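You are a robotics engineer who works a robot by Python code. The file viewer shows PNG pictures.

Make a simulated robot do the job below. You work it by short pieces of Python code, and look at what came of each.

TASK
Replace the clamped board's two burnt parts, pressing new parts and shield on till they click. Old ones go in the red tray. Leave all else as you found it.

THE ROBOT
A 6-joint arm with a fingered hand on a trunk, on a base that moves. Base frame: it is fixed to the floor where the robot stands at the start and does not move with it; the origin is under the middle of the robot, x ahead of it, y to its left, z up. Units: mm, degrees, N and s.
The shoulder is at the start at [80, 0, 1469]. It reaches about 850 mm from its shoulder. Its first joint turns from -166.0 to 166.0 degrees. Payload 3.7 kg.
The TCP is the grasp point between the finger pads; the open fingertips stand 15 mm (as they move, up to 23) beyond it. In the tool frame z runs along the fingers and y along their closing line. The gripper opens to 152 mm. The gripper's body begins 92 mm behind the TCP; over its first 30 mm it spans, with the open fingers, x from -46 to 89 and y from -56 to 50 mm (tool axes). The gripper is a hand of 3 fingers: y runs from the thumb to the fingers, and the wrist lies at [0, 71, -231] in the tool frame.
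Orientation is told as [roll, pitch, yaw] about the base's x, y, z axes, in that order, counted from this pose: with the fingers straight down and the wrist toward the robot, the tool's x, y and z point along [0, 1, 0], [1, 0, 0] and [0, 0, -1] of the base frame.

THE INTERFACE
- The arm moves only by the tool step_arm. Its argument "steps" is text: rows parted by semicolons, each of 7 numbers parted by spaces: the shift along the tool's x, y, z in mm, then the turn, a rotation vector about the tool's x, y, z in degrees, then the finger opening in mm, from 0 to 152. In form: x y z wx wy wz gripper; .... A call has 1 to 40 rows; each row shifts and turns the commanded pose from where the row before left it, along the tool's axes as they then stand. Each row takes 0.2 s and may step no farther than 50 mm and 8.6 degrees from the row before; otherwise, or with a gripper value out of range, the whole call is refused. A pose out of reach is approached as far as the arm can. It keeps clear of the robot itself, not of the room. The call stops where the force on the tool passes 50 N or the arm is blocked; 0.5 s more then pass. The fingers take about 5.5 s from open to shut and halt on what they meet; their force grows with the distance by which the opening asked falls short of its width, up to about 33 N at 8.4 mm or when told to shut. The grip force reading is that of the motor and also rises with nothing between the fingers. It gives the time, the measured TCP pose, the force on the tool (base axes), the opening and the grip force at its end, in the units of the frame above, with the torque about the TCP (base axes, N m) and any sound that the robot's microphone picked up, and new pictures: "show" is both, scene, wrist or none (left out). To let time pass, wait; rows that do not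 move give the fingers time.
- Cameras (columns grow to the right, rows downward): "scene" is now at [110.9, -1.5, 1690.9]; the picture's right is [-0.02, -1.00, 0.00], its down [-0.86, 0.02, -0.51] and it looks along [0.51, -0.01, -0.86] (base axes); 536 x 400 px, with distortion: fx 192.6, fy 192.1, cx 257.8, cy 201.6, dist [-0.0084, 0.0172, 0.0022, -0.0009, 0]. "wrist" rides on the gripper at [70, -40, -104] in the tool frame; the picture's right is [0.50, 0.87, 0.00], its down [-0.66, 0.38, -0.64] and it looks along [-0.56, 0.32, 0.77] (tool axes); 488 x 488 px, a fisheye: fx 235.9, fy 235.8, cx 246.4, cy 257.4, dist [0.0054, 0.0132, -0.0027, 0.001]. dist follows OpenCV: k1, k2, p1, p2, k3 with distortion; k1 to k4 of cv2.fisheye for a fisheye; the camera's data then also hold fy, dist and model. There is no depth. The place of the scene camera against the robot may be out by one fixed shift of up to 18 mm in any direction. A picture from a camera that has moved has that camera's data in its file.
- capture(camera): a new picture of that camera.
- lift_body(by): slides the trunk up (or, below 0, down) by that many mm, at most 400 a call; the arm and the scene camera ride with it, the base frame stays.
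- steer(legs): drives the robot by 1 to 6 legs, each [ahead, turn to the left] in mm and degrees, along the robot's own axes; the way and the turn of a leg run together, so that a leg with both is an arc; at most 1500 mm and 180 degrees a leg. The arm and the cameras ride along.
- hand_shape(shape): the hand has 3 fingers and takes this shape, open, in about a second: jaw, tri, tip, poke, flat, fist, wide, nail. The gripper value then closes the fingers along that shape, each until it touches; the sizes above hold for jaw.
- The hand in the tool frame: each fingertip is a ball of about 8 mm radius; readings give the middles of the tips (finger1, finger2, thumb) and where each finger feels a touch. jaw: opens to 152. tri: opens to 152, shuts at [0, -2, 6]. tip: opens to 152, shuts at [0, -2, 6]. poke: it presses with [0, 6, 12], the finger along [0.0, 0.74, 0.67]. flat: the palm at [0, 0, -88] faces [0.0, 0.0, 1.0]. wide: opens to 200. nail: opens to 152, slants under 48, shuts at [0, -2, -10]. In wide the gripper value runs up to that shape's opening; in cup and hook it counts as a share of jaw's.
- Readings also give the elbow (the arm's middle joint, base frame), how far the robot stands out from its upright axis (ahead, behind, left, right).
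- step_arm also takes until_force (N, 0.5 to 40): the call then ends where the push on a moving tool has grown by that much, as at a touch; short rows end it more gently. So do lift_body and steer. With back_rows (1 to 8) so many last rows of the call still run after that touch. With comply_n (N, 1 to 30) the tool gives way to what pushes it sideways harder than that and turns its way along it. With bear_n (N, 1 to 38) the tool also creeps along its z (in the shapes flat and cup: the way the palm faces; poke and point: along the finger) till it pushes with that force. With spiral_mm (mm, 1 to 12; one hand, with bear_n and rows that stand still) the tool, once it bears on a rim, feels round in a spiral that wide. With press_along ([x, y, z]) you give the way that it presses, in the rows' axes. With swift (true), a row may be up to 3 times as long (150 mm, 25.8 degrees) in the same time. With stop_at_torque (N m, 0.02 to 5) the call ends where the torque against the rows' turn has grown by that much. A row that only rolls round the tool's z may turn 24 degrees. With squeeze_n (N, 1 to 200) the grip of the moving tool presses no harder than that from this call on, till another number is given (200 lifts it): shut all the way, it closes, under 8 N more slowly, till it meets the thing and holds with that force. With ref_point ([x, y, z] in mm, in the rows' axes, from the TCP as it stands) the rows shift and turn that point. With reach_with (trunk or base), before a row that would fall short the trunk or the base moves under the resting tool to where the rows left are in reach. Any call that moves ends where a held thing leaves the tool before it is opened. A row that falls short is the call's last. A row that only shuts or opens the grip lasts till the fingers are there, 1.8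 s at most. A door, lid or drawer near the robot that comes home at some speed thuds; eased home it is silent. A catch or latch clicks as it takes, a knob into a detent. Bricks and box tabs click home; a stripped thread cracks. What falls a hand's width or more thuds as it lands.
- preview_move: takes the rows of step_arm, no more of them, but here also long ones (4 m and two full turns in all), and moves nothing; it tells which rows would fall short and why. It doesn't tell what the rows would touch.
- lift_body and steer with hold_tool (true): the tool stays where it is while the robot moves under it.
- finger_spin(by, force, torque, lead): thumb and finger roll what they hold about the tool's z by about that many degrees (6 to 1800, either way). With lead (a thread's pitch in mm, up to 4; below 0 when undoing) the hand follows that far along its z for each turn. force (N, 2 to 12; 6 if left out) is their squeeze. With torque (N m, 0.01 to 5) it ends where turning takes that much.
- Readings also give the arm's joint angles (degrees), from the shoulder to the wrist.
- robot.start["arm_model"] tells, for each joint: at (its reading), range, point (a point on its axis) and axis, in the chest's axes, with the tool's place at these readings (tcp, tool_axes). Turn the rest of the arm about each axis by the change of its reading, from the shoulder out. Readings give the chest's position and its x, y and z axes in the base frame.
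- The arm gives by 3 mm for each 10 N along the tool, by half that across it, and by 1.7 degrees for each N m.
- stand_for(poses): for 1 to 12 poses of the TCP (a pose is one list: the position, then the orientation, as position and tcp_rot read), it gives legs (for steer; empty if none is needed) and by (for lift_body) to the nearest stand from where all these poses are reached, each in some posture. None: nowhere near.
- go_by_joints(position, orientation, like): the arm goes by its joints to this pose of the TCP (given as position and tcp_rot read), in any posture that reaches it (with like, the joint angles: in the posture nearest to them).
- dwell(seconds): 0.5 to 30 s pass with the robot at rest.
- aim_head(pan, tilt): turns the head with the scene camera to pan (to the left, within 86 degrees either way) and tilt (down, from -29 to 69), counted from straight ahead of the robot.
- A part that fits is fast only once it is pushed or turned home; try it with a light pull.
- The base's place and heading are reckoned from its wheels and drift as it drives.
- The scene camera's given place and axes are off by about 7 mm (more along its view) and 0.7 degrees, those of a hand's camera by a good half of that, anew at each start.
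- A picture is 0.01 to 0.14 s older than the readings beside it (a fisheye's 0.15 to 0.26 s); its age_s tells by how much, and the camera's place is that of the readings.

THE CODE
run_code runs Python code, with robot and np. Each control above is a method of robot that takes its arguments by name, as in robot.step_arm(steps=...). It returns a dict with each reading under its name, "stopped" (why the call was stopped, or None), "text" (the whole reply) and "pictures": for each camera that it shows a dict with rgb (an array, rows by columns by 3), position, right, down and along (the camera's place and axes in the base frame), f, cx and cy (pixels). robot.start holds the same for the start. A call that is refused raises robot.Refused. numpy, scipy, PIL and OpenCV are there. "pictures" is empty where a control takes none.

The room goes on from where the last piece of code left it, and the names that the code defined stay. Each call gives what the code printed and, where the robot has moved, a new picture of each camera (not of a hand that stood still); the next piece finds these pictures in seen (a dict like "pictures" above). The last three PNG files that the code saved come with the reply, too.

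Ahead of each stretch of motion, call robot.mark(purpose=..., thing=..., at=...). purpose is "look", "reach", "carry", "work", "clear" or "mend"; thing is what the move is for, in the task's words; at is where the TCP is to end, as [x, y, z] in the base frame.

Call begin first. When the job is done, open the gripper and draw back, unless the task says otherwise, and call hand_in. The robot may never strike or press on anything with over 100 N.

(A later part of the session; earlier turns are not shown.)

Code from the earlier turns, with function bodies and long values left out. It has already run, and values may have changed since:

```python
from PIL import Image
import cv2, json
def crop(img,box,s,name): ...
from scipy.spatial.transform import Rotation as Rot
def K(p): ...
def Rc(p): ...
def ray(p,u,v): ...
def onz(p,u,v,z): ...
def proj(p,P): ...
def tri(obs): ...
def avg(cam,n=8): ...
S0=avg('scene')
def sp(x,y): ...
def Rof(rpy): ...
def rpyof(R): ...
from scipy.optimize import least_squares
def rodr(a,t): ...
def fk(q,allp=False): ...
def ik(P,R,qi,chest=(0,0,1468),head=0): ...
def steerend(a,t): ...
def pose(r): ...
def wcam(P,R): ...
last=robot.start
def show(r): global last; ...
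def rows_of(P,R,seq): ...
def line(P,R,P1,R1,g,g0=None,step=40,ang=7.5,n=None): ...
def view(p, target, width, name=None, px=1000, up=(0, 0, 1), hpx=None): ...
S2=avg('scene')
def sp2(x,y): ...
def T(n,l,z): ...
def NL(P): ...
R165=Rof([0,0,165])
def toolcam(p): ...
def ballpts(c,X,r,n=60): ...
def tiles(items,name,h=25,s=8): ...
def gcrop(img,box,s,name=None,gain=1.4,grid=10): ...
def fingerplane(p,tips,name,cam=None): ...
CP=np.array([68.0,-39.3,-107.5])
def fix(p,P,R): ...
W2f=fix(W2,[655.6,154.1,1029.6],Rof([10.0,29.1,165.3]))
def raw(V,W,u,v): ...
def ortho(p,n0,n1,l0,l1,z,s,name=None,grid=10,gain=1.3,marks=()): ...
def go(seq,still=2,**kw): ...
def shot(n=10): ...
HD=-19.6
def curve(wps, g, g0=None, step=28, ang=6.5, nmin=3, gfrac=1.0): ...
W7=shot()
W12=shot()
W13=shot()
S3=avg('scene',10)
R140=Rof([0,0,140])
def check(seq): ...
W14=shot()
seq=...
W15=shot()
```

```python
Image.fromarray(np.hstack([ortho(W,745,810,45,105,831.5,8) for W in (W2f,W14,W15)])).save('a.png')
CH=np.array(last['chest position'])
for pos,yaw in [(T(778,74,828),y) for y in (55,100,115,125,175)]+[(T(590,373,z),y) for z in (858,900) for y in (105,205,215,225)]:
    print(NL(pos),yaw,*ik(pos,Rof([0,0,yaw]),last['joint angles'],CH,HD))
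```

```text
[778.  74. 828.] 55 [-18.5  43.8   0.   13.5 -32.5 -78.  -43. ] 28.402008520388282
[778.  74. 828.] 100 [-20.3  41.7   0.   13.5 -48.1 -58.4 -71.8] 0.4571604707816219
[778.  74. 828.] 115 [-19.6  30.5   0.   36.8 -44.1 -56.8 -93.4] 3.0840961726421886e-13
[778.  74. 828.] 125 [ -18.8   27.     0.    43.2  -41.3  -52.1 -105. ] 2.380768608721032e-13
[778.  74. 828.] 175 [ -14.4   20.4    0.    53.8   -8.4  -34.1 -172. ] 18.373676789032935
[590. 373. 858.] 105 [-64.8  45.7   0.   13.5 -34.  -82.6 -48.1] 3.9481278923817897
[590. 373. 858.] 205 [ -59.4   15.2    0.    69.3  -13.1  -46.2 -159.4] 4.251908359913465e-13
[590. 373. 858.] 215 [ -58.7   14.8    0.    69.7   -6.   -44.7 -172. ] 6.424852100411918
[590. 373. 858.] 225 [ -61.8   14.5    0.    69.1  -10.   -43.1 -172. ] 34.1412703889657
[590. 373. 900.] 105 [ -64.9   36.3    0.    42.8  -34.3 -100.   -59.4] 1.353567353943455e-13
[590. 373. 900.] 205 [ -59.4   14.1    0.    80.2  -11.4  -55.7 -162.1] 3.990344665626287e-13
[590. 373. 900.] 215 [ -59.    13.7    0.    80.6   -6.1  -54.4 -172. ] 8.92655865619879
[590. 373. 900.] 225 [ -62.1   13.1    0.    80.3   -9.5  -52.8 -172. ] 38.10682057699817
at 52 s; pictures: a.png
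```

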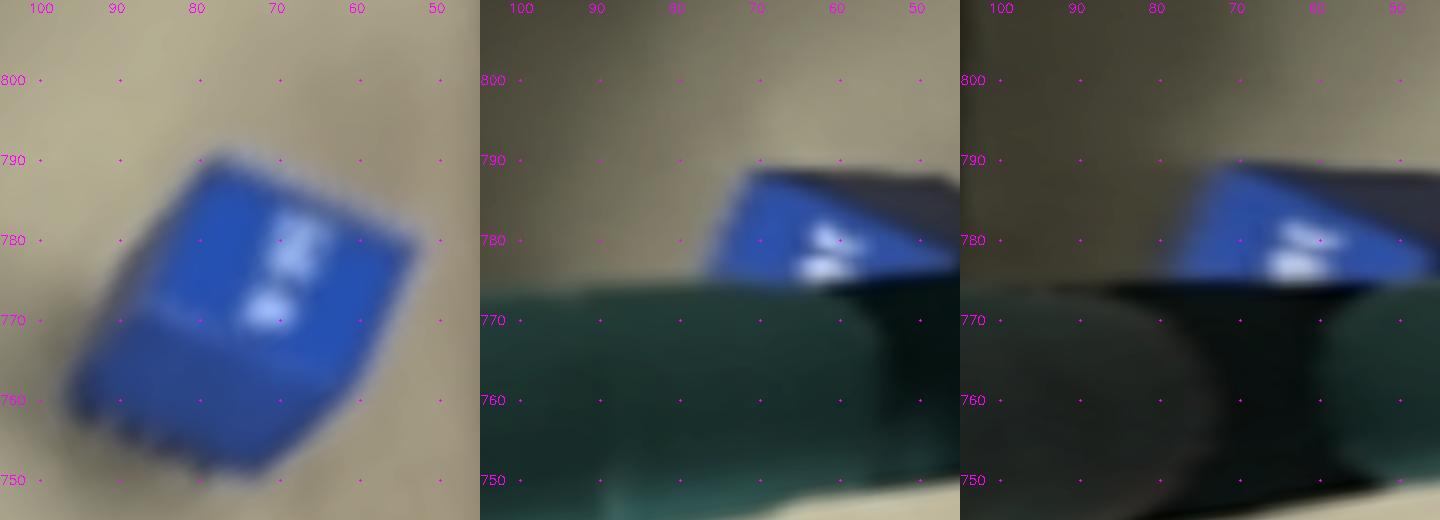

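```python
for yaw in (225,220,215):
  for rp in ((0,0),(8,0),(-8,0),(0,8),(0,-8),(12,0),(-12,0)):
    q1,e1=ik(T(588,373,860),Rof([*rp,yaw]),[-60,15,0,70,-10,-45,-165],CH,HD)
    q2,e2=ik(T(588,373,900),Rof([*rp,yaw]),[-60,15,0,70,-10,-45,-165],CH,HD)
    q3,e3=ik(T(776,68,826),Rof([*rp,yaw-114.3]),last['joint angles'],CH,HD)
    print(yaw,rp,q1,round(e1,1),q2[6].round(1),round(e2,1),q3,round(e3,1))
for dz in (0,-40,-80):
  print(dz,*ik(T(776,68,826),Rof([0,0,168]),last['joint angles'],CH+[0,0,dz],HD),*ik(T(586,373,857),Rof([0,0,103]),last['joint angles'],CH+[0,0,dz],HD))
```

```text
225 (0, 0) [ -62.    14.2    0.    70.1   -9.9  -43.7 -172. ] 33.8 -172.0 37.5 [-19.2  31.4   0.   34.4 -44.8 -58.3 -89.2] 0.0
225 (8, 0) [ -64.4   14.3    0.    69.2  -16.1  -43.5 -172. ] 20.2 -172.0 26.3 [-20.3  41.8   0.   13.5 -49.5 -56.3 -83.7] 10.0
225 (-8, 0) [ -59.5   14.2    0.    70.8   -3.6  -44.4 -172. ] 47.2 -172.0 48.3 [-17.5  22.7   0.   49.7 -41.8 -55.9 -90.7] 0.0
225 (0, 8) [ -61.6    8.6    0.    75.1  -10.2  -35.  -172. ] 31.0 -172.0 34.5 [-23.1  30.4   0.   33.2 -54.7 -60.4 -79.9] 0.0
225 (0, -8) [ -62.1   20.8    0.    61.5   -9.6  -50.2 -172. ] 35.8 -172.0 39.9 [-15.2  35.    0.   29.3 -35.8 -55.2 -96.6] 0.0
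225 (12, 0) [ -65.5   14.3    0.    68.7  -19.2  -43.6 -172. ] 13.3 -172.0 20.6 [-20.8  42.2   0.   13.5 -49.2 -58.2 -85.7] 19.1
225 (-12, 0) [ -58.3   14.2    0.    71.    -0.4  -44.9 -172. ] 53.7 -172.0 53.6 [-16.6  19.4   0.   54.3 -40.9 -53.3 -90.1] 0.0
220 (0, 0) [ -60.4   14.4    0.    70.4   -7.9  -44.6 -172. ] 19.9 -172.0 23.0 [-19.4  34.1   0.   29.3 -45.6 -59.9 -83.3] 0.0
220 (8, 0) [ -62.9   14.7    0.    69.6  -14.1  -45.  -172. ] 6.7 -172.0 12.2 [-20.2  42.1   0.   13.5 -48.2 -58.8 -80.6] 13.6
220 (-8, 0) [ -57.9   14.1    0.    71.    -1.6  -44.7 -172. ] 33.1 -172.0 33.6 [-18.2  23.9   0.   47.5 -42.9 -58.8 -85.3] 0.0
220 (0, 8) [ -60.2    8.9    0.    75.4   -8.2  -36.1 -172. ] 17.0 -172.0 19.9 [-23.4  34.9   0.   24.4 -55.7 -61.7 -72.7] 0.0
220 (0, -8) [ -60.5   20.8    0.    62.2   -7.5  -51.  -172. ] 22.2 -172.0 25.4 [-15.4  36.8   0.   25.7 -36.7 -56.5 -90.8] 0.0
220 (12, 0) [ -64.1   14.9    0.    69.1  -17.2  -45.3 -172. ] 0.1 -172.0 6.8 [-20.5  42.5   0.   13.5 -47.8 -60.6 -82.7] 22.7
220 (-12, 0) [ -56.7   14.     0.    71.3    1.5  -44.9 -172. ] 39.7 -172.0 38.9 [-17.5  20.5   0.   52.7 -42.4 -56.6 -84.5] 0.0
215 (0, 0) [ -58.8   14.5    0.    70.7   -6.   -45.3 -172. ] 6.0 -172.0 8.3 [-19.6  38.1   0.   20.9 -46.7 -60.2 -76. ] 0.0
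215 (8, 0) [ -62.6   15.2    0.    69.2  -15.7  -46.2 -167.9] 0.0 -171.0 0.0 [-19.9  42.4   0.   13.5 -46.9 -61.2 -77.6] 17.0
215 (-8, 0) [ -56.3   14.     0.    71.2    0.3  -44.8 -172. ] 19.0 -172.0 18.8 [-18.8  25.4   0.   45.  -43.7 -61.7 -80. ] 0.0
215 (0, 8) [ -58.7    9.1    0.    75.6   -6.4  -36.9 -172. ] 3.0 -172.0 5.3 [-23.5  40.    0.   13.5 -56.7 -61.6 -64.4] 2.7
215 (0, -8) [ -58.8   20.8    0.    62.6   -5.5  -51.6 -172. ] 8.6 -172.0 10.9 [-15.5  39.4   0.   20.2 -37.7 -56.9 -84.4] 0.0
215 (12, 0) [ -64.9   15.9    0.    67.7  -21.9  -46.8 -164.2] 0.0 -168.5 0.0 [-20.1  42.8   0.   13.5 -46.3 -62.9 -79.8] 26.3
215 (-12, 0) [ -55.1   13.9    0.    71.4    3.4  -44.7 -172. ] 25.6 -172.0 24.1 [-18.3  21.6   0.   50.7 -43.6 -59.8 -79.1] 0.0
0 [ -11.9   19.9    0.    54.8   -5.6  -34.8 -172. ] 1.6736658716099853 [-65.1  45.6   0.   13.5 -33.  -83.5 -46.4] 4.438149273083684
-40 [ -12.3   17.1    0.    68.1   -5.7  -45.4 -172. ] 4.16140798647021 [ -65.1   36.7    0.    41.3  -33.4 -100.4  -57. ] 2.4129786038413987e-13
-80 [ -12.6   16.1    0.    78.4   -5.8  -54.7 -172. ] 6.466600731849564 [ -65.1   33.9    0.    55.6  -35.2 -109.8  -63.6] 6.967014143314986e-13
at 52 s; pictures: none, as the robot has not moved
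```

```python
P,R=pose(last)
for y in (105,99):
    seq=[(T(771,-50,880),R140,40),(T(776,68,880),Rof([0,0,165]),40),(T(776,68,826),Rof([0,0,165]),40),(T(776,68,900),Rof([0,0,160]),40),(T(620,150,930),Rof([0,0,140]),40),(T(586,373,900),Rof([0,0,y]),40),(T(586,373,854),Rof([0,0,y]),40)]
    print(robot.preview_move(steps=rows_of(P,R,seq))['text'])
for y in (163,165,167):
  for z in (826,870): print(y,z,*ik(T(778,70,z),Rof([0,0,y]),last['joint angles'],CH,HD))
```

```text
would fall short: row 7 (row 7: the arm is stretched; short by 9.0 mm and 0.0 degrees; the last pose is in reach with the trunk moved by -100.0 mm; with reach_with the robot looks for a place from which the rows are in reach)
fingertips at the last pose, as now bent (base frame): [[646.0, 212.0, 848.0], [675.0, 221.0, 848.0], [666.0, 194.0, 848.0]]
would fall short: row 7 (row 7: the arm is stretched; short by 17.0 mm and 0.0 degrees; the last pose is in reach with the trunk moved by -100.0 mm; with reach_with the robot looks for a place from which the rows are in reach)
fingertips at the last pose, as now bent (base frame): [[647.0, 214.0, 848.0], [676.0, 220.0, 848.0], [664.0, 194.0, 848.0]]
163 826 [ -12.7   20.6    0.    53.7  -11.3  -35.2 -162.9] 2.8723938182547753e-13
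163 870 [ -12.7   17.6    0.    68.4   -8.9  -46.8 -166.1] 5.12682209534066e-13
165 826 [ -12.4   20.5    0.    53.9   -8.8  -34.9 -166.8] 4.524457231465189e-12
165 870 [ -12.4   17.5    0.    68.6   -6.9  -46.5 -169.3] 2.35583943251856e-13
167 826 [ -12.    20.4    0.    54.    -6.1  -34.6 -170.8] 2.389668398252431e-13
167 870 [ -12.2   17.4    0.    68.6   -5.3  -46.3 -172. ] 0.894981594348433
at 52 s; pictures: scene, wrist
```

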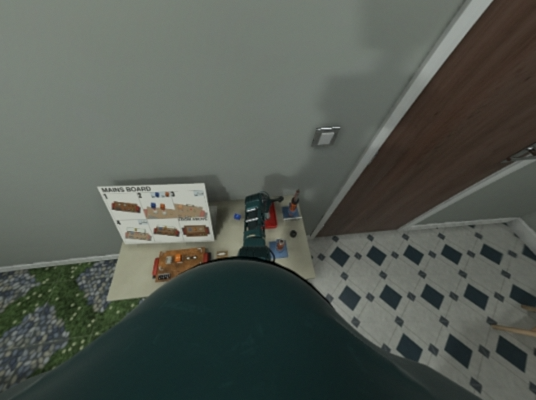

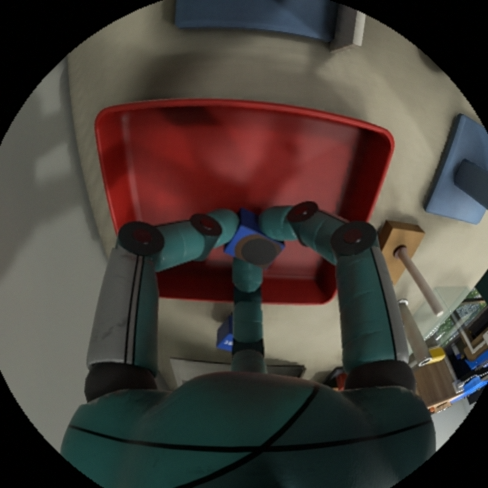

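```python
robot.mark(purpose='clear',thing='burnt relay',at=T(771,-48,870).tolist())
show(robot.step_arm(steps='0 0 0 0 0 0 36; 0 0 -4 0 0 0 38; 0 0 -12 0 0 0 42'))
robot.mark(purpose='reach',thing='new relay',at=T(774.5,63.5,826).tolist())
seq=curve([(T(771,-44,868),Rof([0,0,141])),(T(773,10,880),Rof([0,0,153])),(T(774.5,58,870),Rof([0,0,163.5])),(T(774.5,63.5,857),R165)],42,step=22)
check(seq); go(seq,still=3)
W16=shot(); gcrop(W16['rgb'],(100,20,400,320),4,'a.png',grid=20)
Image.fromarray(np.hstack([ortho(W,745,810,40,100,828.5,8) for W in (W2f,W14,W16)])).save('b.png')
```

```text
stopped: None | time_s: 53.4 | position: [731.1, -248.0, 846.5] | tcp_rot: [0.2, -0.1, 139.6] | ft_force: [-0.1, 0.5, 0.2] | ft_torque: [0.02, -0.01, -0.01] | gripper_width: 41.6 | gripper_force: 0.0 | shape: jaw | fingertips: [[24.8, 13.8, 5.5], [-26.0, 14.7, 5.5], [0.7, -29.6, 5.1]] | joint angles: [0.5, 18.4, 0.0, 61.8, -18.8, -43.7, -150.5] | joints allow a turn about the tool's z of: [70.0, -10.0] | robot x, y, heading: [233.4, -37.8, -19.6] | chest position: [233.6, -38.7, 1468.5]
worst 0.0 [ -11.5   15.9    0.    65.3  -17.6  -50.3 -170.1] [   0.6   17.7    0.    73.1   -6.4  -43.6 -152.4]
stopped: None | time_s: 55.9 | position: [764.8, -139.8, 856.9] | tcp_rot: [0.2, 0.1, 165.2] | ft_force: [0.9, 0.9, 0.3] | mean force: [-0.14, 0.38, 0.03] | ft_torque: [-0.02, -0.01, 0.0] | gripper_width: 41.5 | gripper_force: 0.0 | shape: jaw | fingertips: [[24.8, 13.8, 5.5], [-26.0, 14.7, 5.5], [0.7, -29.6, 5.1]] | joint angles: [-11.7, 17.3, 0.0, 65.7, -6.6, -43.4, -170.0] | joints allow a turn about the tool's z of: [80.0, 0.0] | robot x, y, heading: [233.4, -37.8, -19.6] | chest position: [233.8, -38.7, 1468.5]
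NL [774.9  62.9 856.9]
at 56 s; pictures: scene, wrist, a.png, b.png
```

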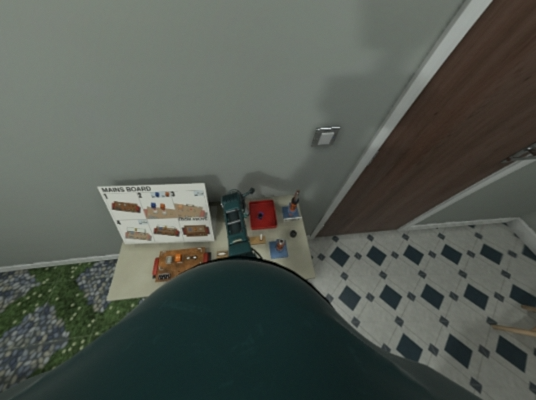

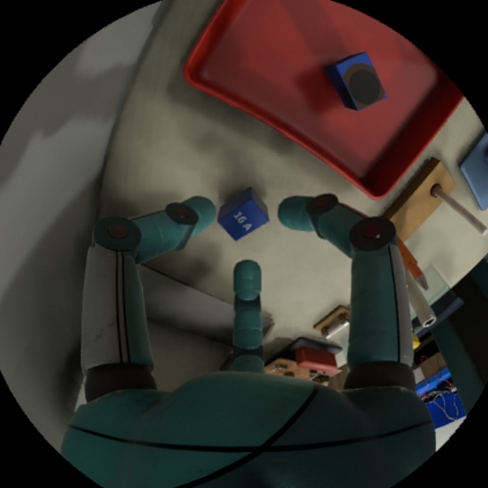

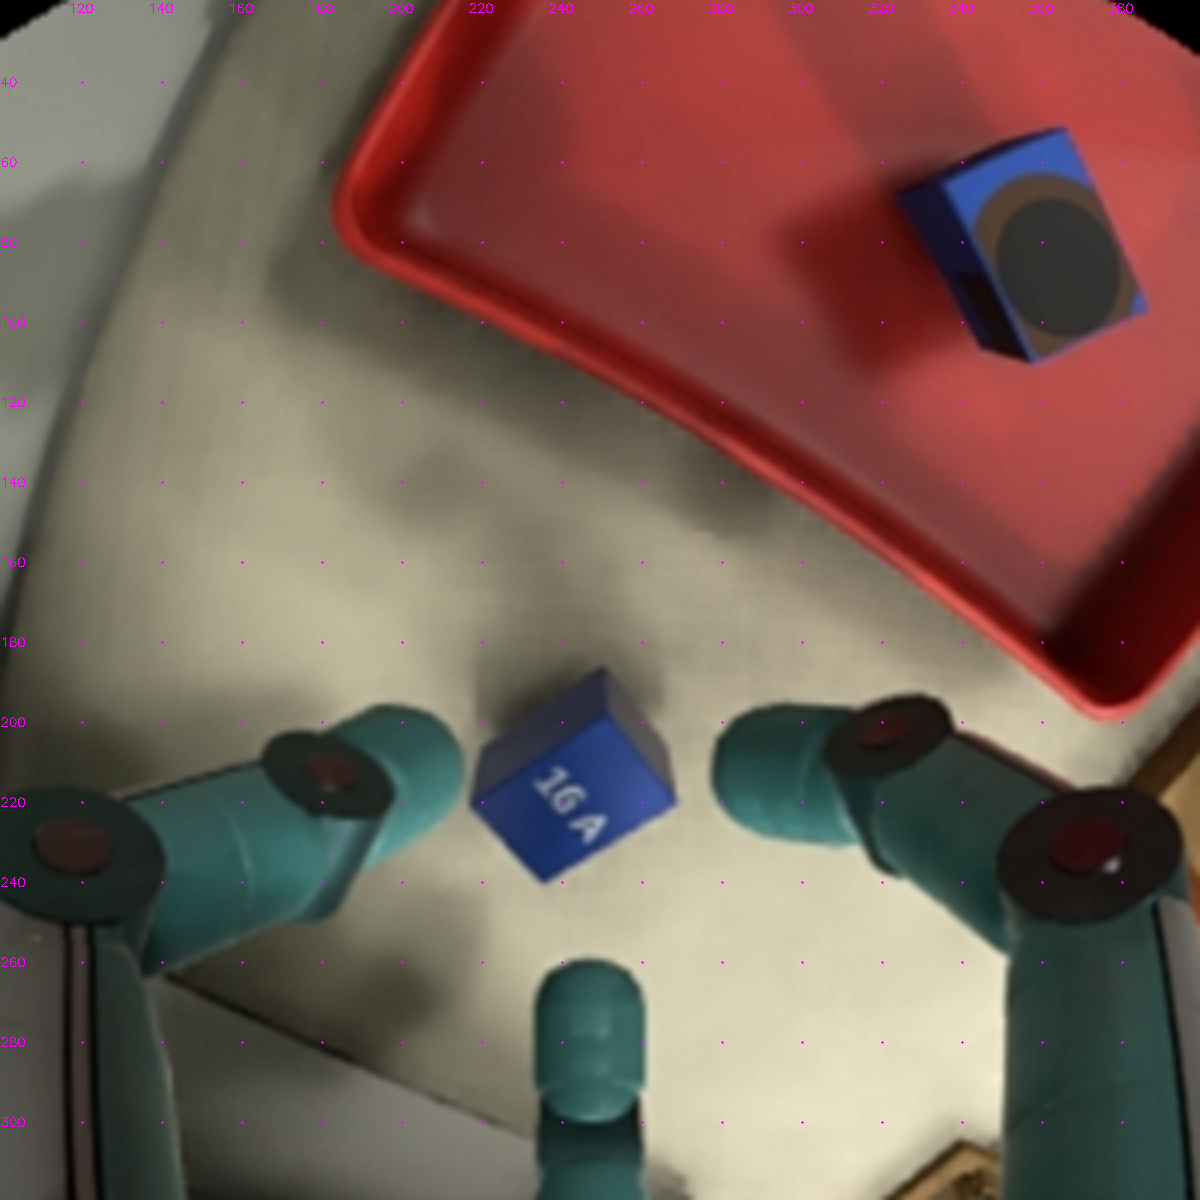

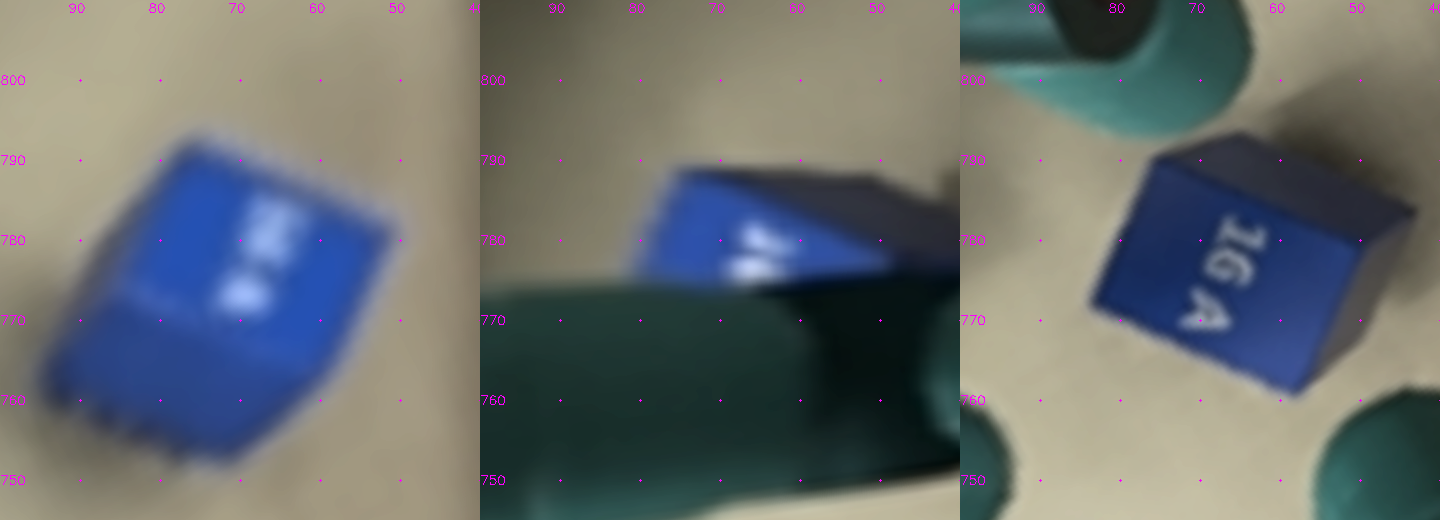

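```python
robot.mark(purpose='reach',thing='new relay',at=T(773.5,62.8,826.5).tolist())
go(curve([(T(773.5,62.8,826.5),Rof([0,0,166]))],42,step=10),still=1)
show(robot.step_arm(steps='; '.join(['0 0 0 0 0 0 0']*4),squeeze_n=25))
W17=shot(); print(NL(W17['P']))
gcrop(W17['rgb'],(180,170,320,310),7,'a.png',gain=1.8);
```

```text
stopped: None | time_s: 57.1 | position: [764.5, -137.9, 826.0] | tcp_rot: [-0.4, 0.2, 165.7] | ft_force: [-0.2, 0.3, 0.0] | ft_torque: [0.0, 0.02, 0.03] | gripper_width: 41.5 | gripper_force: 0.2 | shape: jaw | fingertips: [[24.8, 13.8, 5.5], [-26.0, 14.7, 5.5], [0.7, -29.6, 5.1]] | joint angles: [-11.5, 19.2, 0.0, 55.9, -6.4, -35.3, -169.8] | joints allow a turn about the tool's z of: [70.0, 0.0] | robot x, y, heading: [233.4, -37.8, -19.6] | chest position: [234.0, -38.7, 1468.6]
NL [774.1  64.7 826. ]
stopped: None | time_s: 59.4 | position: [764.1, -137.9, 825.8] | tcp_rot: [-0.4, 0.2, 165.7] | ft_force: [0.6, 0.3, -0.2] | mean force: [0.06, -0.09, -0.06] | ft_torque: [0.01, 0.02, 0.02] | gripper_width: 21.0 | gripper_force: 22.9 | shape: jaw | fingertips: [[9.1, 5.2, 4.4], [-14.8, 9.6, 5.4], [0.2, -18.9, 6.1]] | touch: [[4.7, 2.5, 3.9], [-13.2, 3.4, 4.5], [-2.6, -14.6, 5.3]] | joint angles: [-11.5, 19.1, 0.0, 55.9, -6.4, -35.2, -169.8] | joints allow a turn about the tool's z of: [70.0, 0.0] | robot x, y, heading: [233.4, -37.8, -19.6] | chest position: [233.9, -38.7, 1468.5]
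[773.8  64.6 825.8]
at 59 s; pictures: scene, wrist, a.png
```

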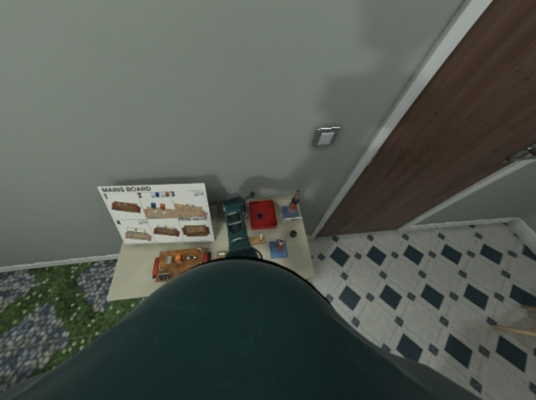

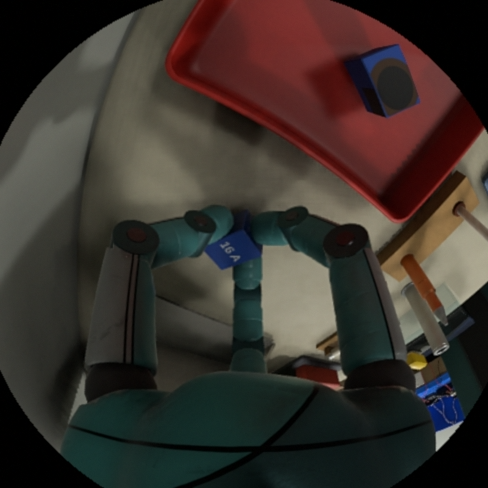

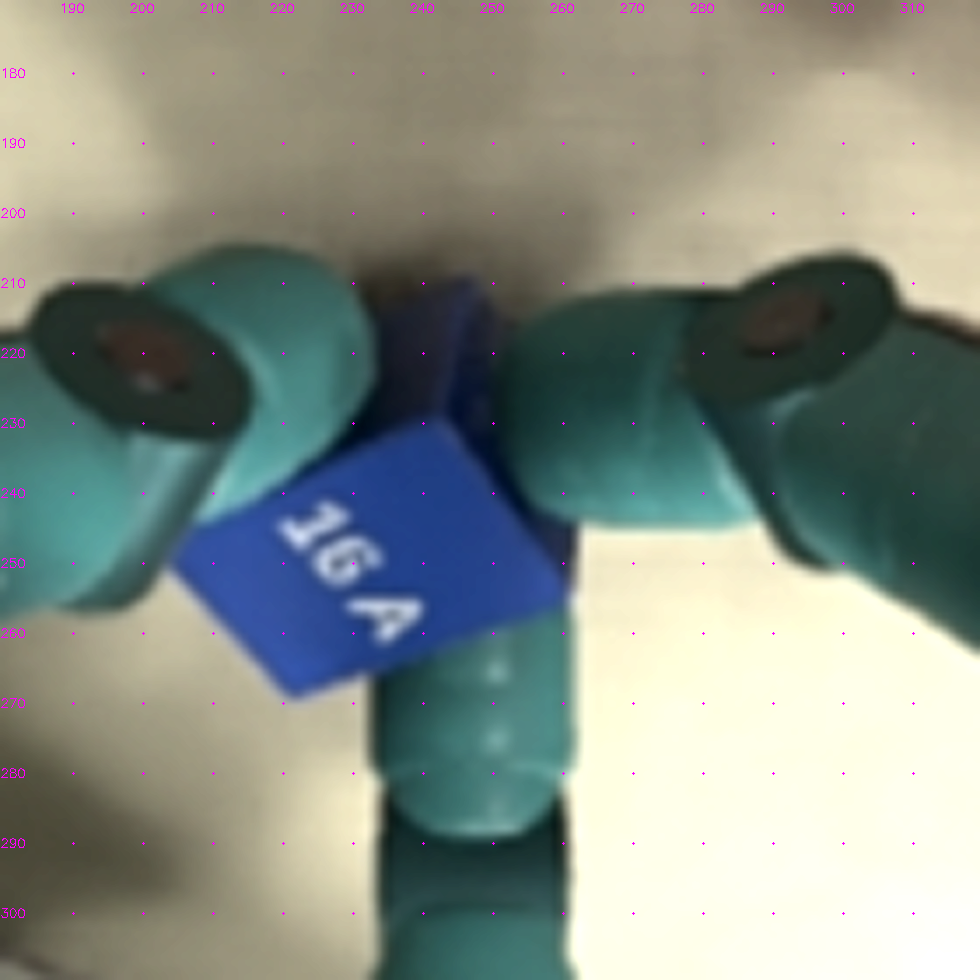

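```python
TC=toolcam(W17)
def fitbox(pts,x0,fixrot=False,dims=(28.2,20.2,22.5)):
    a,b,h=dims
    def f(x):
        Rb=Rot.from_euler('zyx',x[3:],degrees=True).as_matrix()
        e=[(proj(TC,x[:3]+Rb@np.array([sx*a/2,sy*b/2,sz*h]))[0]-uv) for (sx,sy,sz),uv in pts]
        return np.r_[np.ravel(e),x[4:]*(3 if fixrot else .1)]
    s=least_squares(f,x0); return s.x,s.fun
print(fitbox([((1,-1,0),(242,229)),((1,1,0),(261.5,255)),((-1,1,0),(221.5,269.7)),((-1,-1,0),(202.5,249)),((1,-1,1),(246.5,208.5))],[-8,-5,-3,30,0,0]))
R104=Rof([0,0,104])
seq=curve([(T(772,66,872),Rof([0,0,162])),(T(690,115,928),Rof([0,0,142])),(T(600,280,937),Rof([0,0,116])),(T(580,373,935),R104)],0)
assert check(seq)<1
robot.mark(purpose='carry',thing='new relay',at=T(580,373,860).tolist())
go(seq,still=0)
show(robot.lift_body(by=-42)); show(robot.dwell(seconds=0.5))
W18=shot(); print(NL(W18['P']))
gcrop(W18['rgb'],(180,150,320,300),8,'a.png',gain=1.5);
```

```text
(array([-10. ,  -4.3,  -0.8,  28.2,   4.3,  -3.7]), array([ 0.3,  0.4, -0.4, -0.2,  0.5,  0.6, -0.3, -0.6, -0.2, -0.1,  0.4, -0.4]))
worst 0.0 [ -65.8    5.8    0.    56.7  -41.  -110.4 -169. ] [-11.5  33.1   0.   98.3  -6.9 -38.4 -64.1]
stopped: None | time_s: 64.1 | position: [656.1, 210.0, 934.9] | tcp_rot: [0.4, 0.0, 104.2] | ft_force: [-0.2, 0.1, -0.4] | ft_torque: [0.06, 0.01, 0.05] | gripper_width: 21.0 | gripper_force: 24.3 | shape: jaw | fingertips: [[9.9, 6.4, 4.4], [-14.8, 9.6, 5.4], [0.5, -18.8, 5.2]] | touch: [[5.1, 2.7, 4.8], [-12.2, 3.7, 4.8], [-2.6, -13.5, 4.8]] | joint angles: [-65.8, 33.2, 0.0, 56.4, -35.3, -109.9, -64.5] | joints allow a turn about the tool's z of: [10.0, -100.0] | robot x, y, heading: [233.4, -37.8, -19.6] | chest position: [234.1, -38.1, 1468.5]
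NL [579.4 372.7 934.9]
stopped: None | time_s: 65.3 | position: [656.5, 209.1, 894.3] | tcp_rot: [0.4, -0.1, 104.2] | ft_force: [-0.4, 0.6, -0.2] | ft_torque: [0.01, 0.02, -0.02] | gripper_width: 20.8 | gripper_force: 24.8 | shape: jaw | fingertips: [[10.3, 5.9, 5.8], [-14.8, 9.6, 5.4], [0.5, -18.8, 5.2]] | touch: [[4.8, 3.7, 4.7], [-13.1, 3.8, 5.0], [-1.9, -13.8, 5.7]] | joint angles: [-65.8, 33.2, 0.0, 56.4, -35.3, -109.8, -64.5] | robot x, y, heading: [233.5, -37.8, -19.6] | chest position: [234.4, -38.3, 1427.8]
stopped: None | time_s: 65.8 | position: [656.6, 209.0, 894.0] | tcp_rot: [0.4, -0.1, 104.2] | ft_force: [0.0, -0.8, -0.1] | mean force: [-0.42, -0.13, -0.39] | ft_torque: [0.01, 0.0, 0.06] | gripper_width: 20.7 | gripper_force: 24.7 | shape: jaw | fingertips: [[10.3, 5.9, 5.8], [-14.8, 9.6, 5.4], [0.5, -18.8, 5.2]] | touch: [[5.4, 3.4, 5.0], [-12.9, 4.5, 5.0], [-1.2, -14.3, 5.2]] | joint angles: [-65.8, 33.2, 0.0, 56.3, -35.2, -109.8, -64.5] | robot x, y, heading: [233.5, -37.8, -19.6] | chest position: [234.6, -38.3, 1427.8]
[580.1 371.8 894. ]
at 66 s; pictures: scene, wrist, a.png
```

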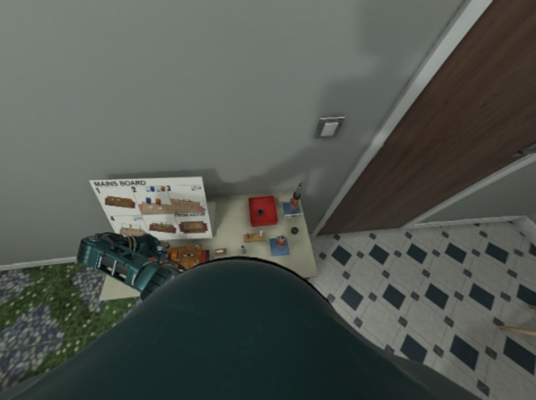

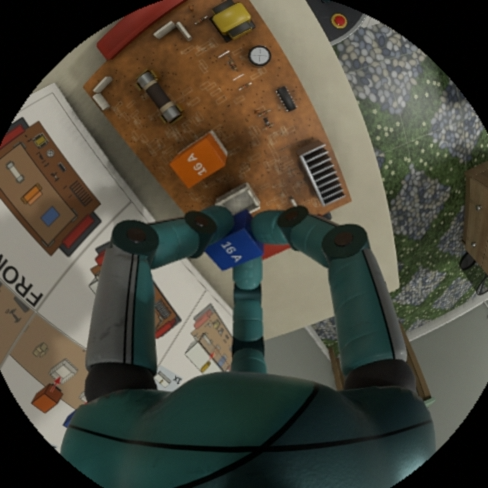

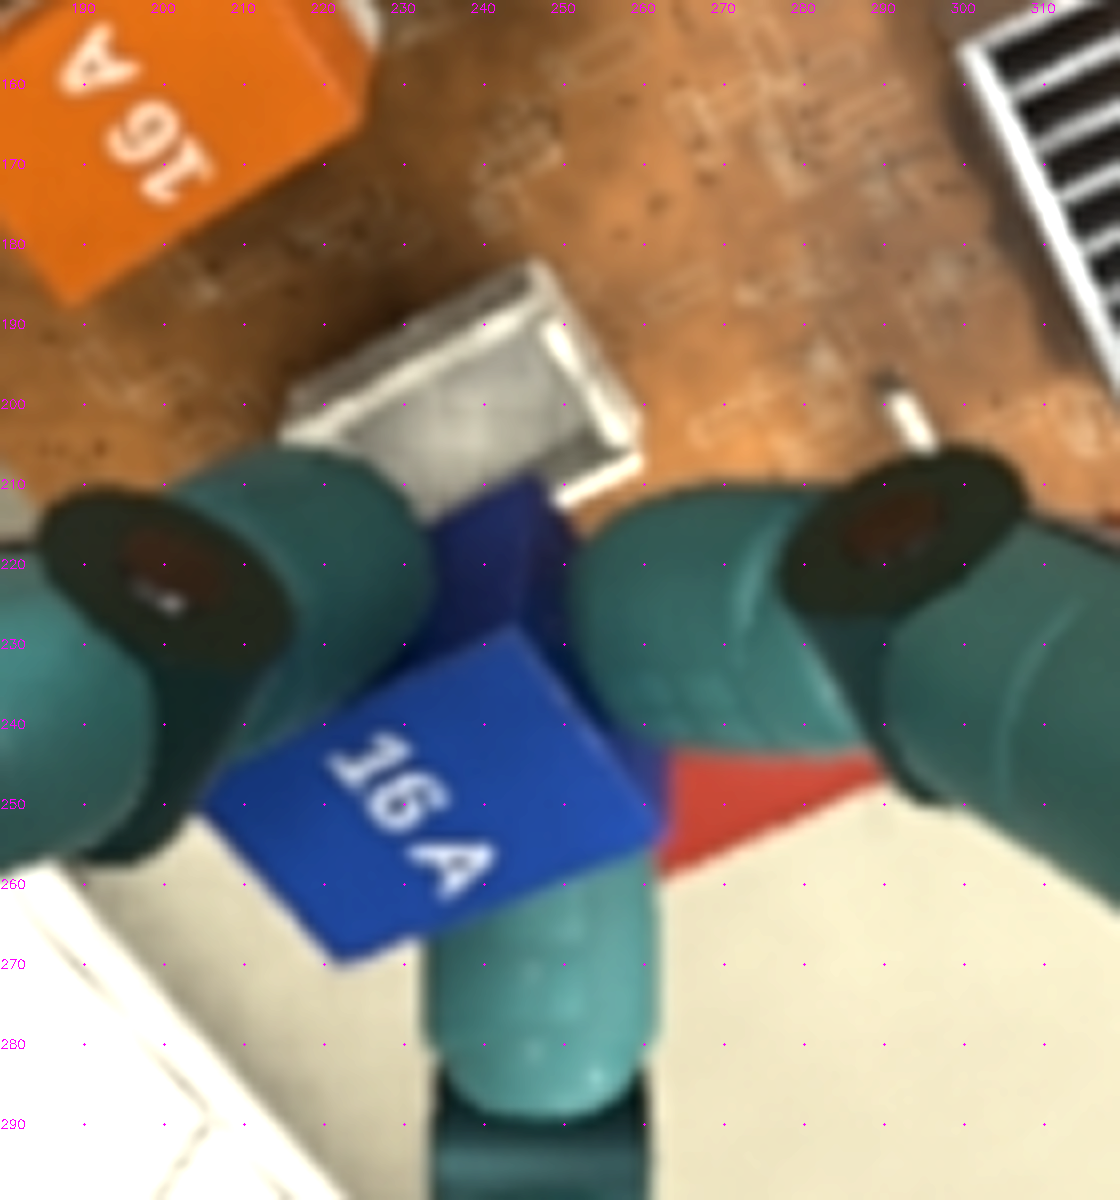

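```python
from scipy.ndimage import map_coordinates
def edgepts(img,a,b,t0,t1,n=12,w=2.5):
    a=np.array(a,float); b=np.array(b,float); d=(b-a)/np.linalg.norm(b-a); m=np.array([-d[1],d[0]]); s=np.arange(-w,w+.01,.1); out=[]
    for t in np.linspace(t0,t1,n):
        c=a+(b-a)*t; g=0
        for ch_ in range(3):
            pr=np.mean([map_coordinates(img[...,ch_].astype(float),[c[1]+m[1]*s+d[1]*k,c[0]+m[0]*s+d[0]*k],order=3,prefilter=False) for k in (-1,0,1)],0); g=g+np.gradient(pr)**2
        out.append(c+m*s[np.argmax(g)])
    return np.array(out)
def fitedges(p,edges,x0,dims=(28.2,20.2,22.5),wrot=.02,zprior=None):
    data=[(ca,cb,np.array([ray(TC,*q) for q in edgepts(p['rgb'],ua,ub,t0,t1)])) for (ca,ua),(cb,ub),t0,t1 in edges]
    def f(x):
        Rb=Rot.from_euler('zyx',x[3:6],degrees=True).as_matrix(); e=[]
        for ca,cb,rs in data:
            A_,B_=[x[:3]+Rb@(np.array(c)*[dims[0]/2,dims[1]/2,dims[2]])-CP for c in (ca,cb)]; nr=np.cross(A_,B_); e.append(236*rs@nr/np.linalg.norm(nr))
        return np.r_[np.concatenate(e),x[4:6]*wrot,0 if zprior is None else (x[2]-zprior)*3]
    s=least_squares(f,x0,loss='soft_l1',f_scale=.3); return s.x,np.std(s.fun)
A=((1,-1,0),(243.5,227.5));B_=((1,1,0),(262.8,253.5));C=((-1,1,0),(222.3,270.8));D=((-1,-1,0),(203,250.5));A2=((1,-1,1),(246.2,208.5));D2=((-1,-1,1),(212,226));B2=((1,1,1),(263,229))
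E18=[(A,B_,.1,.9),(B_,C,.1,.9),(C,D,.1,.9),(A,D,.1,.45),(A,A2,.15,.85),(A2,D2,.08,.3),(A2,B2,.1,.3),(B_,B2,.1,.35)]
for kw in (dict(),dict(wrot=5),dict(zprior=-2.7)): print(fitedges(W18,E18,[-10,-4,-2,28,0,0],**kw))
A=((-1,-1,0),(240.5,225.7));B_=((1,-1,0),(285,245));C=((1,1,0),(267,269));D=((-1,1,0),(223.7,250.5));A2=((-1,-1,1),(240.2,206.7));B2=((1,-1,1),(279,223))
E13=[(A,B_,.05,.3),(A,B_,.8,.95),(B_,C,.1,.6),(D,C,.03,.2),(A,D,.1,.9),(A,A2,.15,.85),(A2,B2,.08,.4)]
for kw in (dict(),dict(wrot=5)): print('old',fitedges(W13,E13,[0,5,-5,90,0,0],**kw),fitedges(W12,E13,[0,5,-5,90,0,0],**kw))
Image.fromarray(np.vstack([np.hstack([ortho(W,565,615,300,400,z,7,grid=5) for W in (W13,W18)]) for z in (839,862)])).save('b.png')
```

```text
(array([-7.3, -4.8, -3.6, 29.2,  0.3, -2.2]), np.float64(0.5496961195007569))
(array([-7.4, -4.6, -3.4, 29.7,  0. , -1.1]), np.float64(0.8232969824564879))
(array([-7.6, -4.6, -3. , 29.2,  0.3, -2.1]), np.float64(0.5768616965042296))
old (array([ 0.1,  5. , -2.5, 84.2, -2.1, -0.8]), np.float64(0.9827732474289522)) (array([ 0.3,  4.7, -2.4, 84.2, -1.5, -1. ]), np.float64(0.8648724870674415))
old (array([ 0.1,  5.1, -2.4, 83.8, -0.5, -0. ]), np.float64(1.0961416910033657)) (array([ 0.3,  4.7, -2.4, 84.2, -0.4, -0. ]), np.float64(0.9345522911109485))
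at 66 s; pictures: b.png
```

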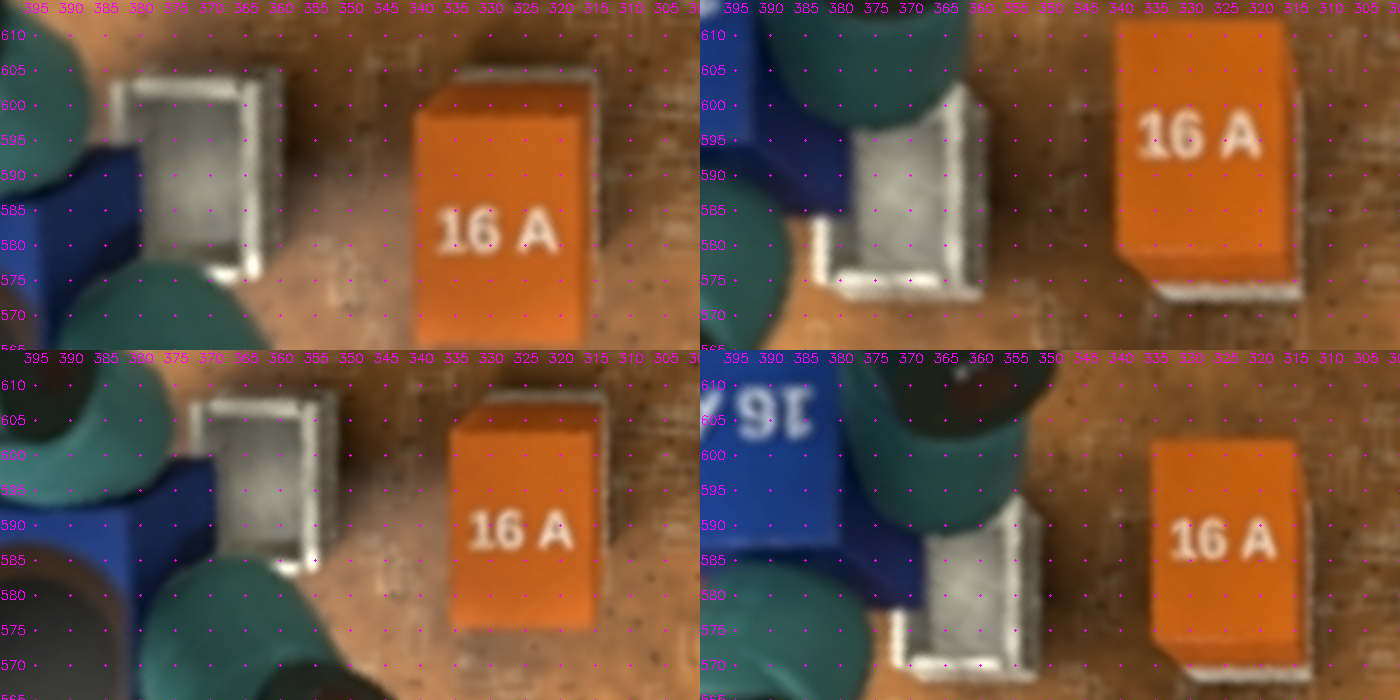

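```python
def drawbox(p,x,box,s,dims=(28.2,20.2,22.5),edges=None):
    im=gcrop(p['rgb'],box,s,gain=1.8); Rb=Rot.from_euler('zyx',x[3:6],degrees=True).as_matrix()
    for sx in (-1,1):
        for sy in (-1,1):
            for sz in (0,1):
                u,v=proj(TC,x[:3]+Rb@np.array([sx*dims[0]/2,sy*dims[1]/2,sz*dims[2]]))[0]; cv2.circle(im,(int((u-box[0]+.5)*s),int((v-box[1]+.5)*s)),3,(255,255,0),-1)
    for (ca,ua),(cb,ub),t0,t1 in edges or []:
        for u,v in edgepts(p['rgb'],ua,ub,t0,t1): cv2.circle(im,(int((u-box[0]+.5)*s),int((v-box[1]+.5)*s)),1,(255,0,0),-1)
    return im
xr,_=fitedges(W18,E18,[-10,-4,-2,28,0,0],zprior=-2.7)
Image.fromarray(drawbox(W18,xr,(190,195,280,285),12,edges=E18)).save('a.png')
```

```text
at 66 s; pictures: a.png
```

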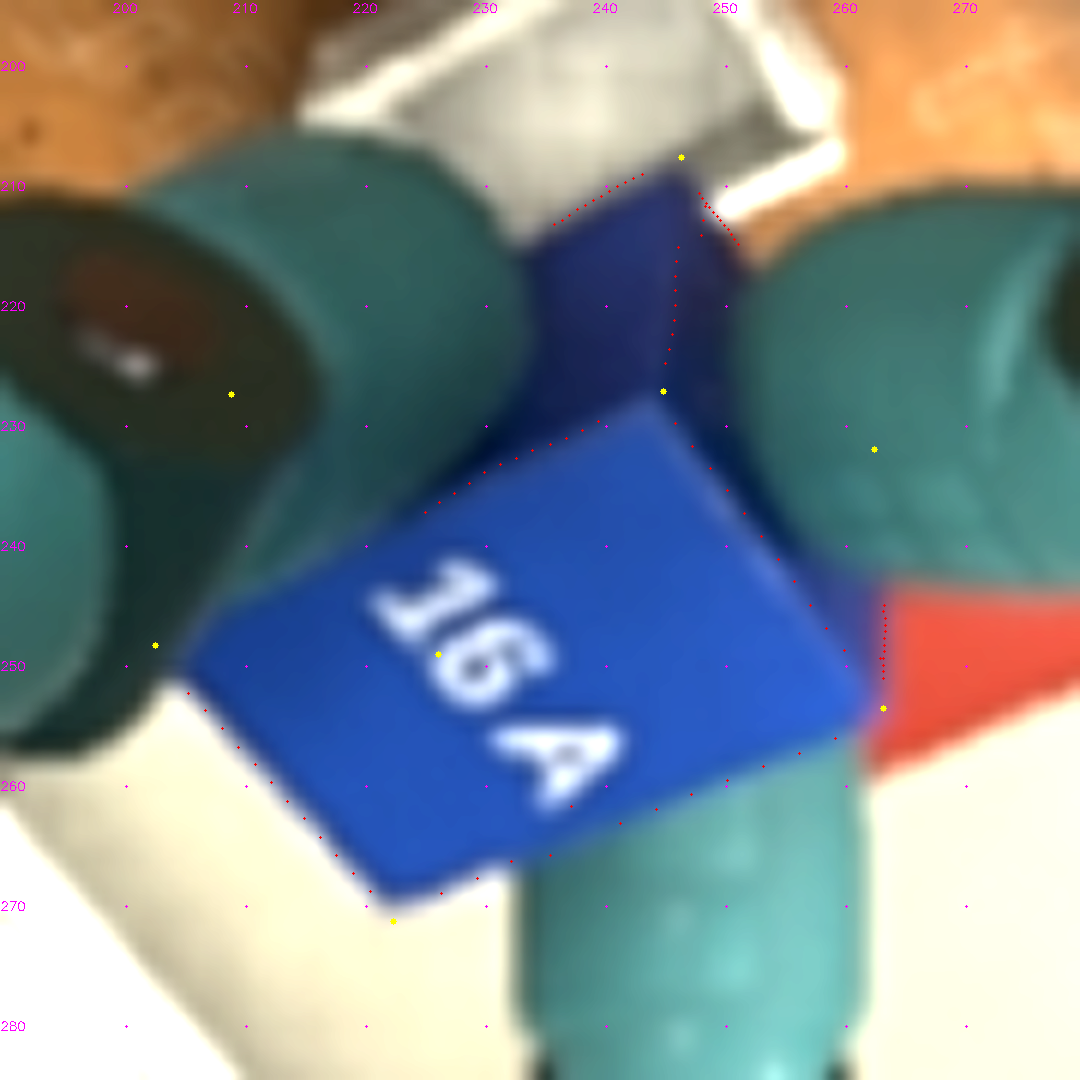

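```python
P,R=pose(last)
go(curve([(T(580.1,372.7,868),R)],0,step=8),still=3)
W19=shot()
Image.fromarray(np.hstack([gcrop(W19['rgb'],(190,180,290,285),7,gain=1.6),gcrop(W12['rgb'],(200,180,300,285),7,gain=1.6)[:,::-1]])).save('a.png')
```

```text
stopped: None | time_s: 67.9 | position: [656.1, 209.9, 867.7] | tcp_rot: [0.4, -0.1, 104.2] | ft_force: [0.8, -0.7, 0.4] | mean force: [0.09, -0.04, 0.18] | ft_torque: [-0.01, -0.03, 0.0] | gripper_width: 20.8 | gripper_force: 25.1 | shape: jaw | fingertips: [[10.3, 5.9, 5.8], [-14.8, 9.6, 5.4], [0.5, -18.8, 5.2]] | touch: [[5.1, 2.4, 5.3], [-12.5, 4.0, 5.2], [-2.1, -14.1, 4.2]] | joint angles: [-65.9, 34.7, 0.0, 47.9, -34.0, -104.1, -60.2] | joints allow a turn about the tool's z of: [40.0, -100.0] | robot x, y, heading: [233.4, -37.8, -19.6] | chest position: [234.6, -38.3, 1427.8]
NL [579.4 372.6 867.7]
at 68 s; pictures: scene, wrist, a.png
```

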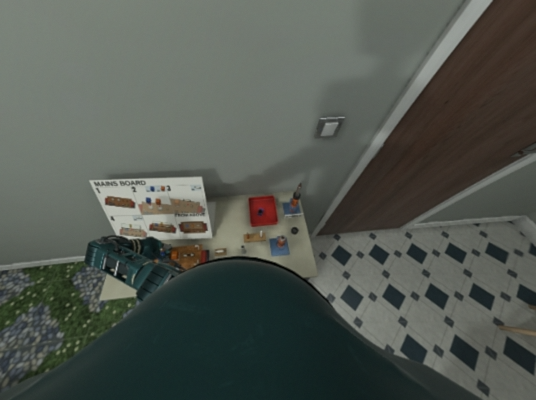

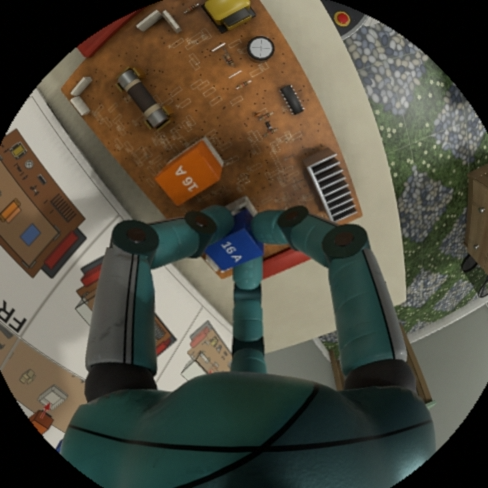

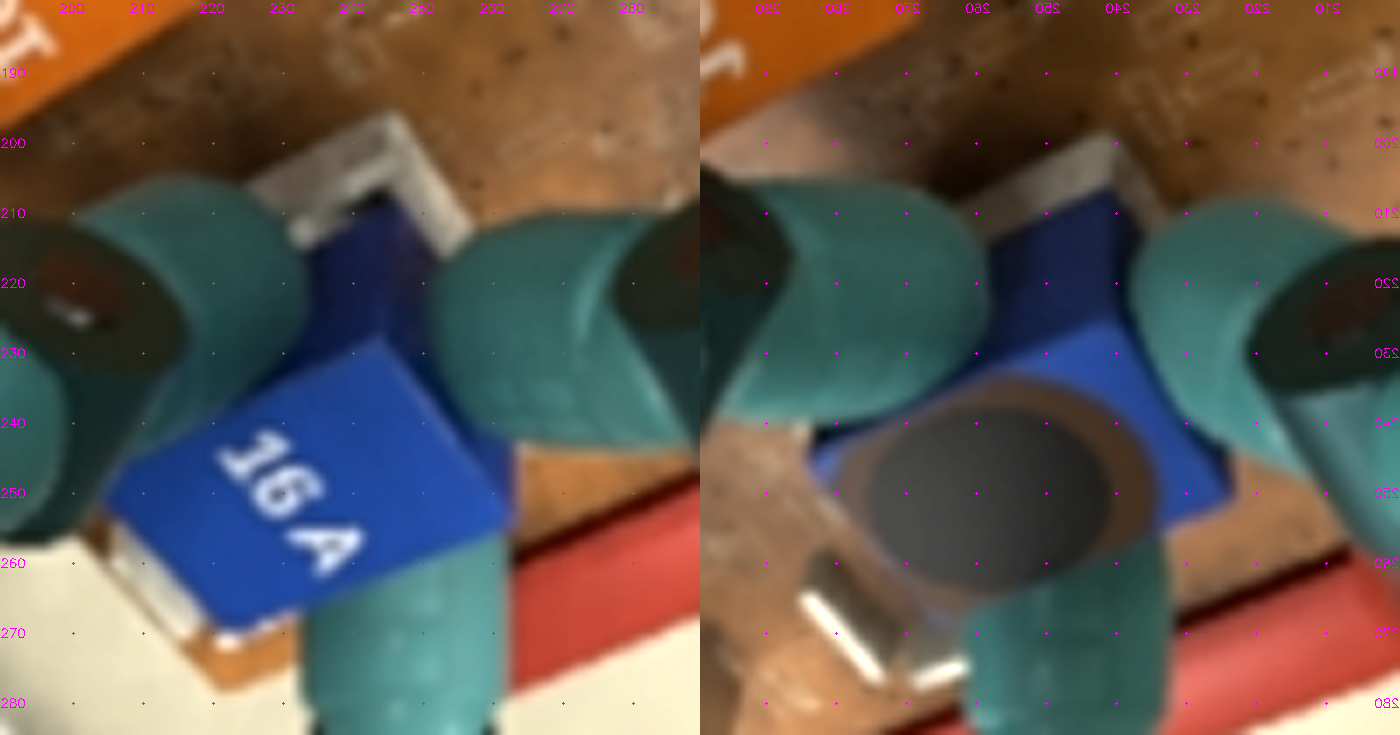

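```python
robot.mark(purpose='work',thing='new relay',at=T(580,372.7,858).tolist())
show(robot.step_arm(steps='; '.join(['0 0 1.5 0 0 0 0']*11),until_force=16)); 
W20=shot(); print(NL(W20['P']))
Image.fromarray(np.hstack([gcrop(W20['rgb'],(190,180,290,285),7,gain=1.6),gcrop(W12['rgb'],(200,180,300,285),7,gain=1.6)[:,::-1]])).save('a.png')
```

```text
stopped: None | time_s: 70.6 | position: [657.4, 211.4, 855.7] | tcp_rot: [-0.1, 0.0, 104.3] | ft_force: [-0.9, 0.9, 9.9] | ft_torque: [-0.03, -0.12, -0.02] | gripper_width: 21.9 | gripper_force: 25.0 | shape: jaw | fingertips: [[10.3, 5.9, 5.8], [-14.8, 9.6, 5.4], [0.5, -18.8, 5.2]] | touch: [[4.7, 2.9, 4.5], [-13.4, 4.3, 5.4], [-1.9, -13.3, 5.1]] | joint angles: [-66.0, 36.4, 0.0, 41.8, -33.6, -100.3, -57.5] | joints allow a turn about the tool's z of: [20.0, -100.0] | robot x, y, heading: [233.4, -37.8, -19.6] | chest position: [233.1, -40.1, 1427.9] | heard: snap
[580.3 374.3 855.7]
at 71 s; pictures: scene, wrist, a.png
```

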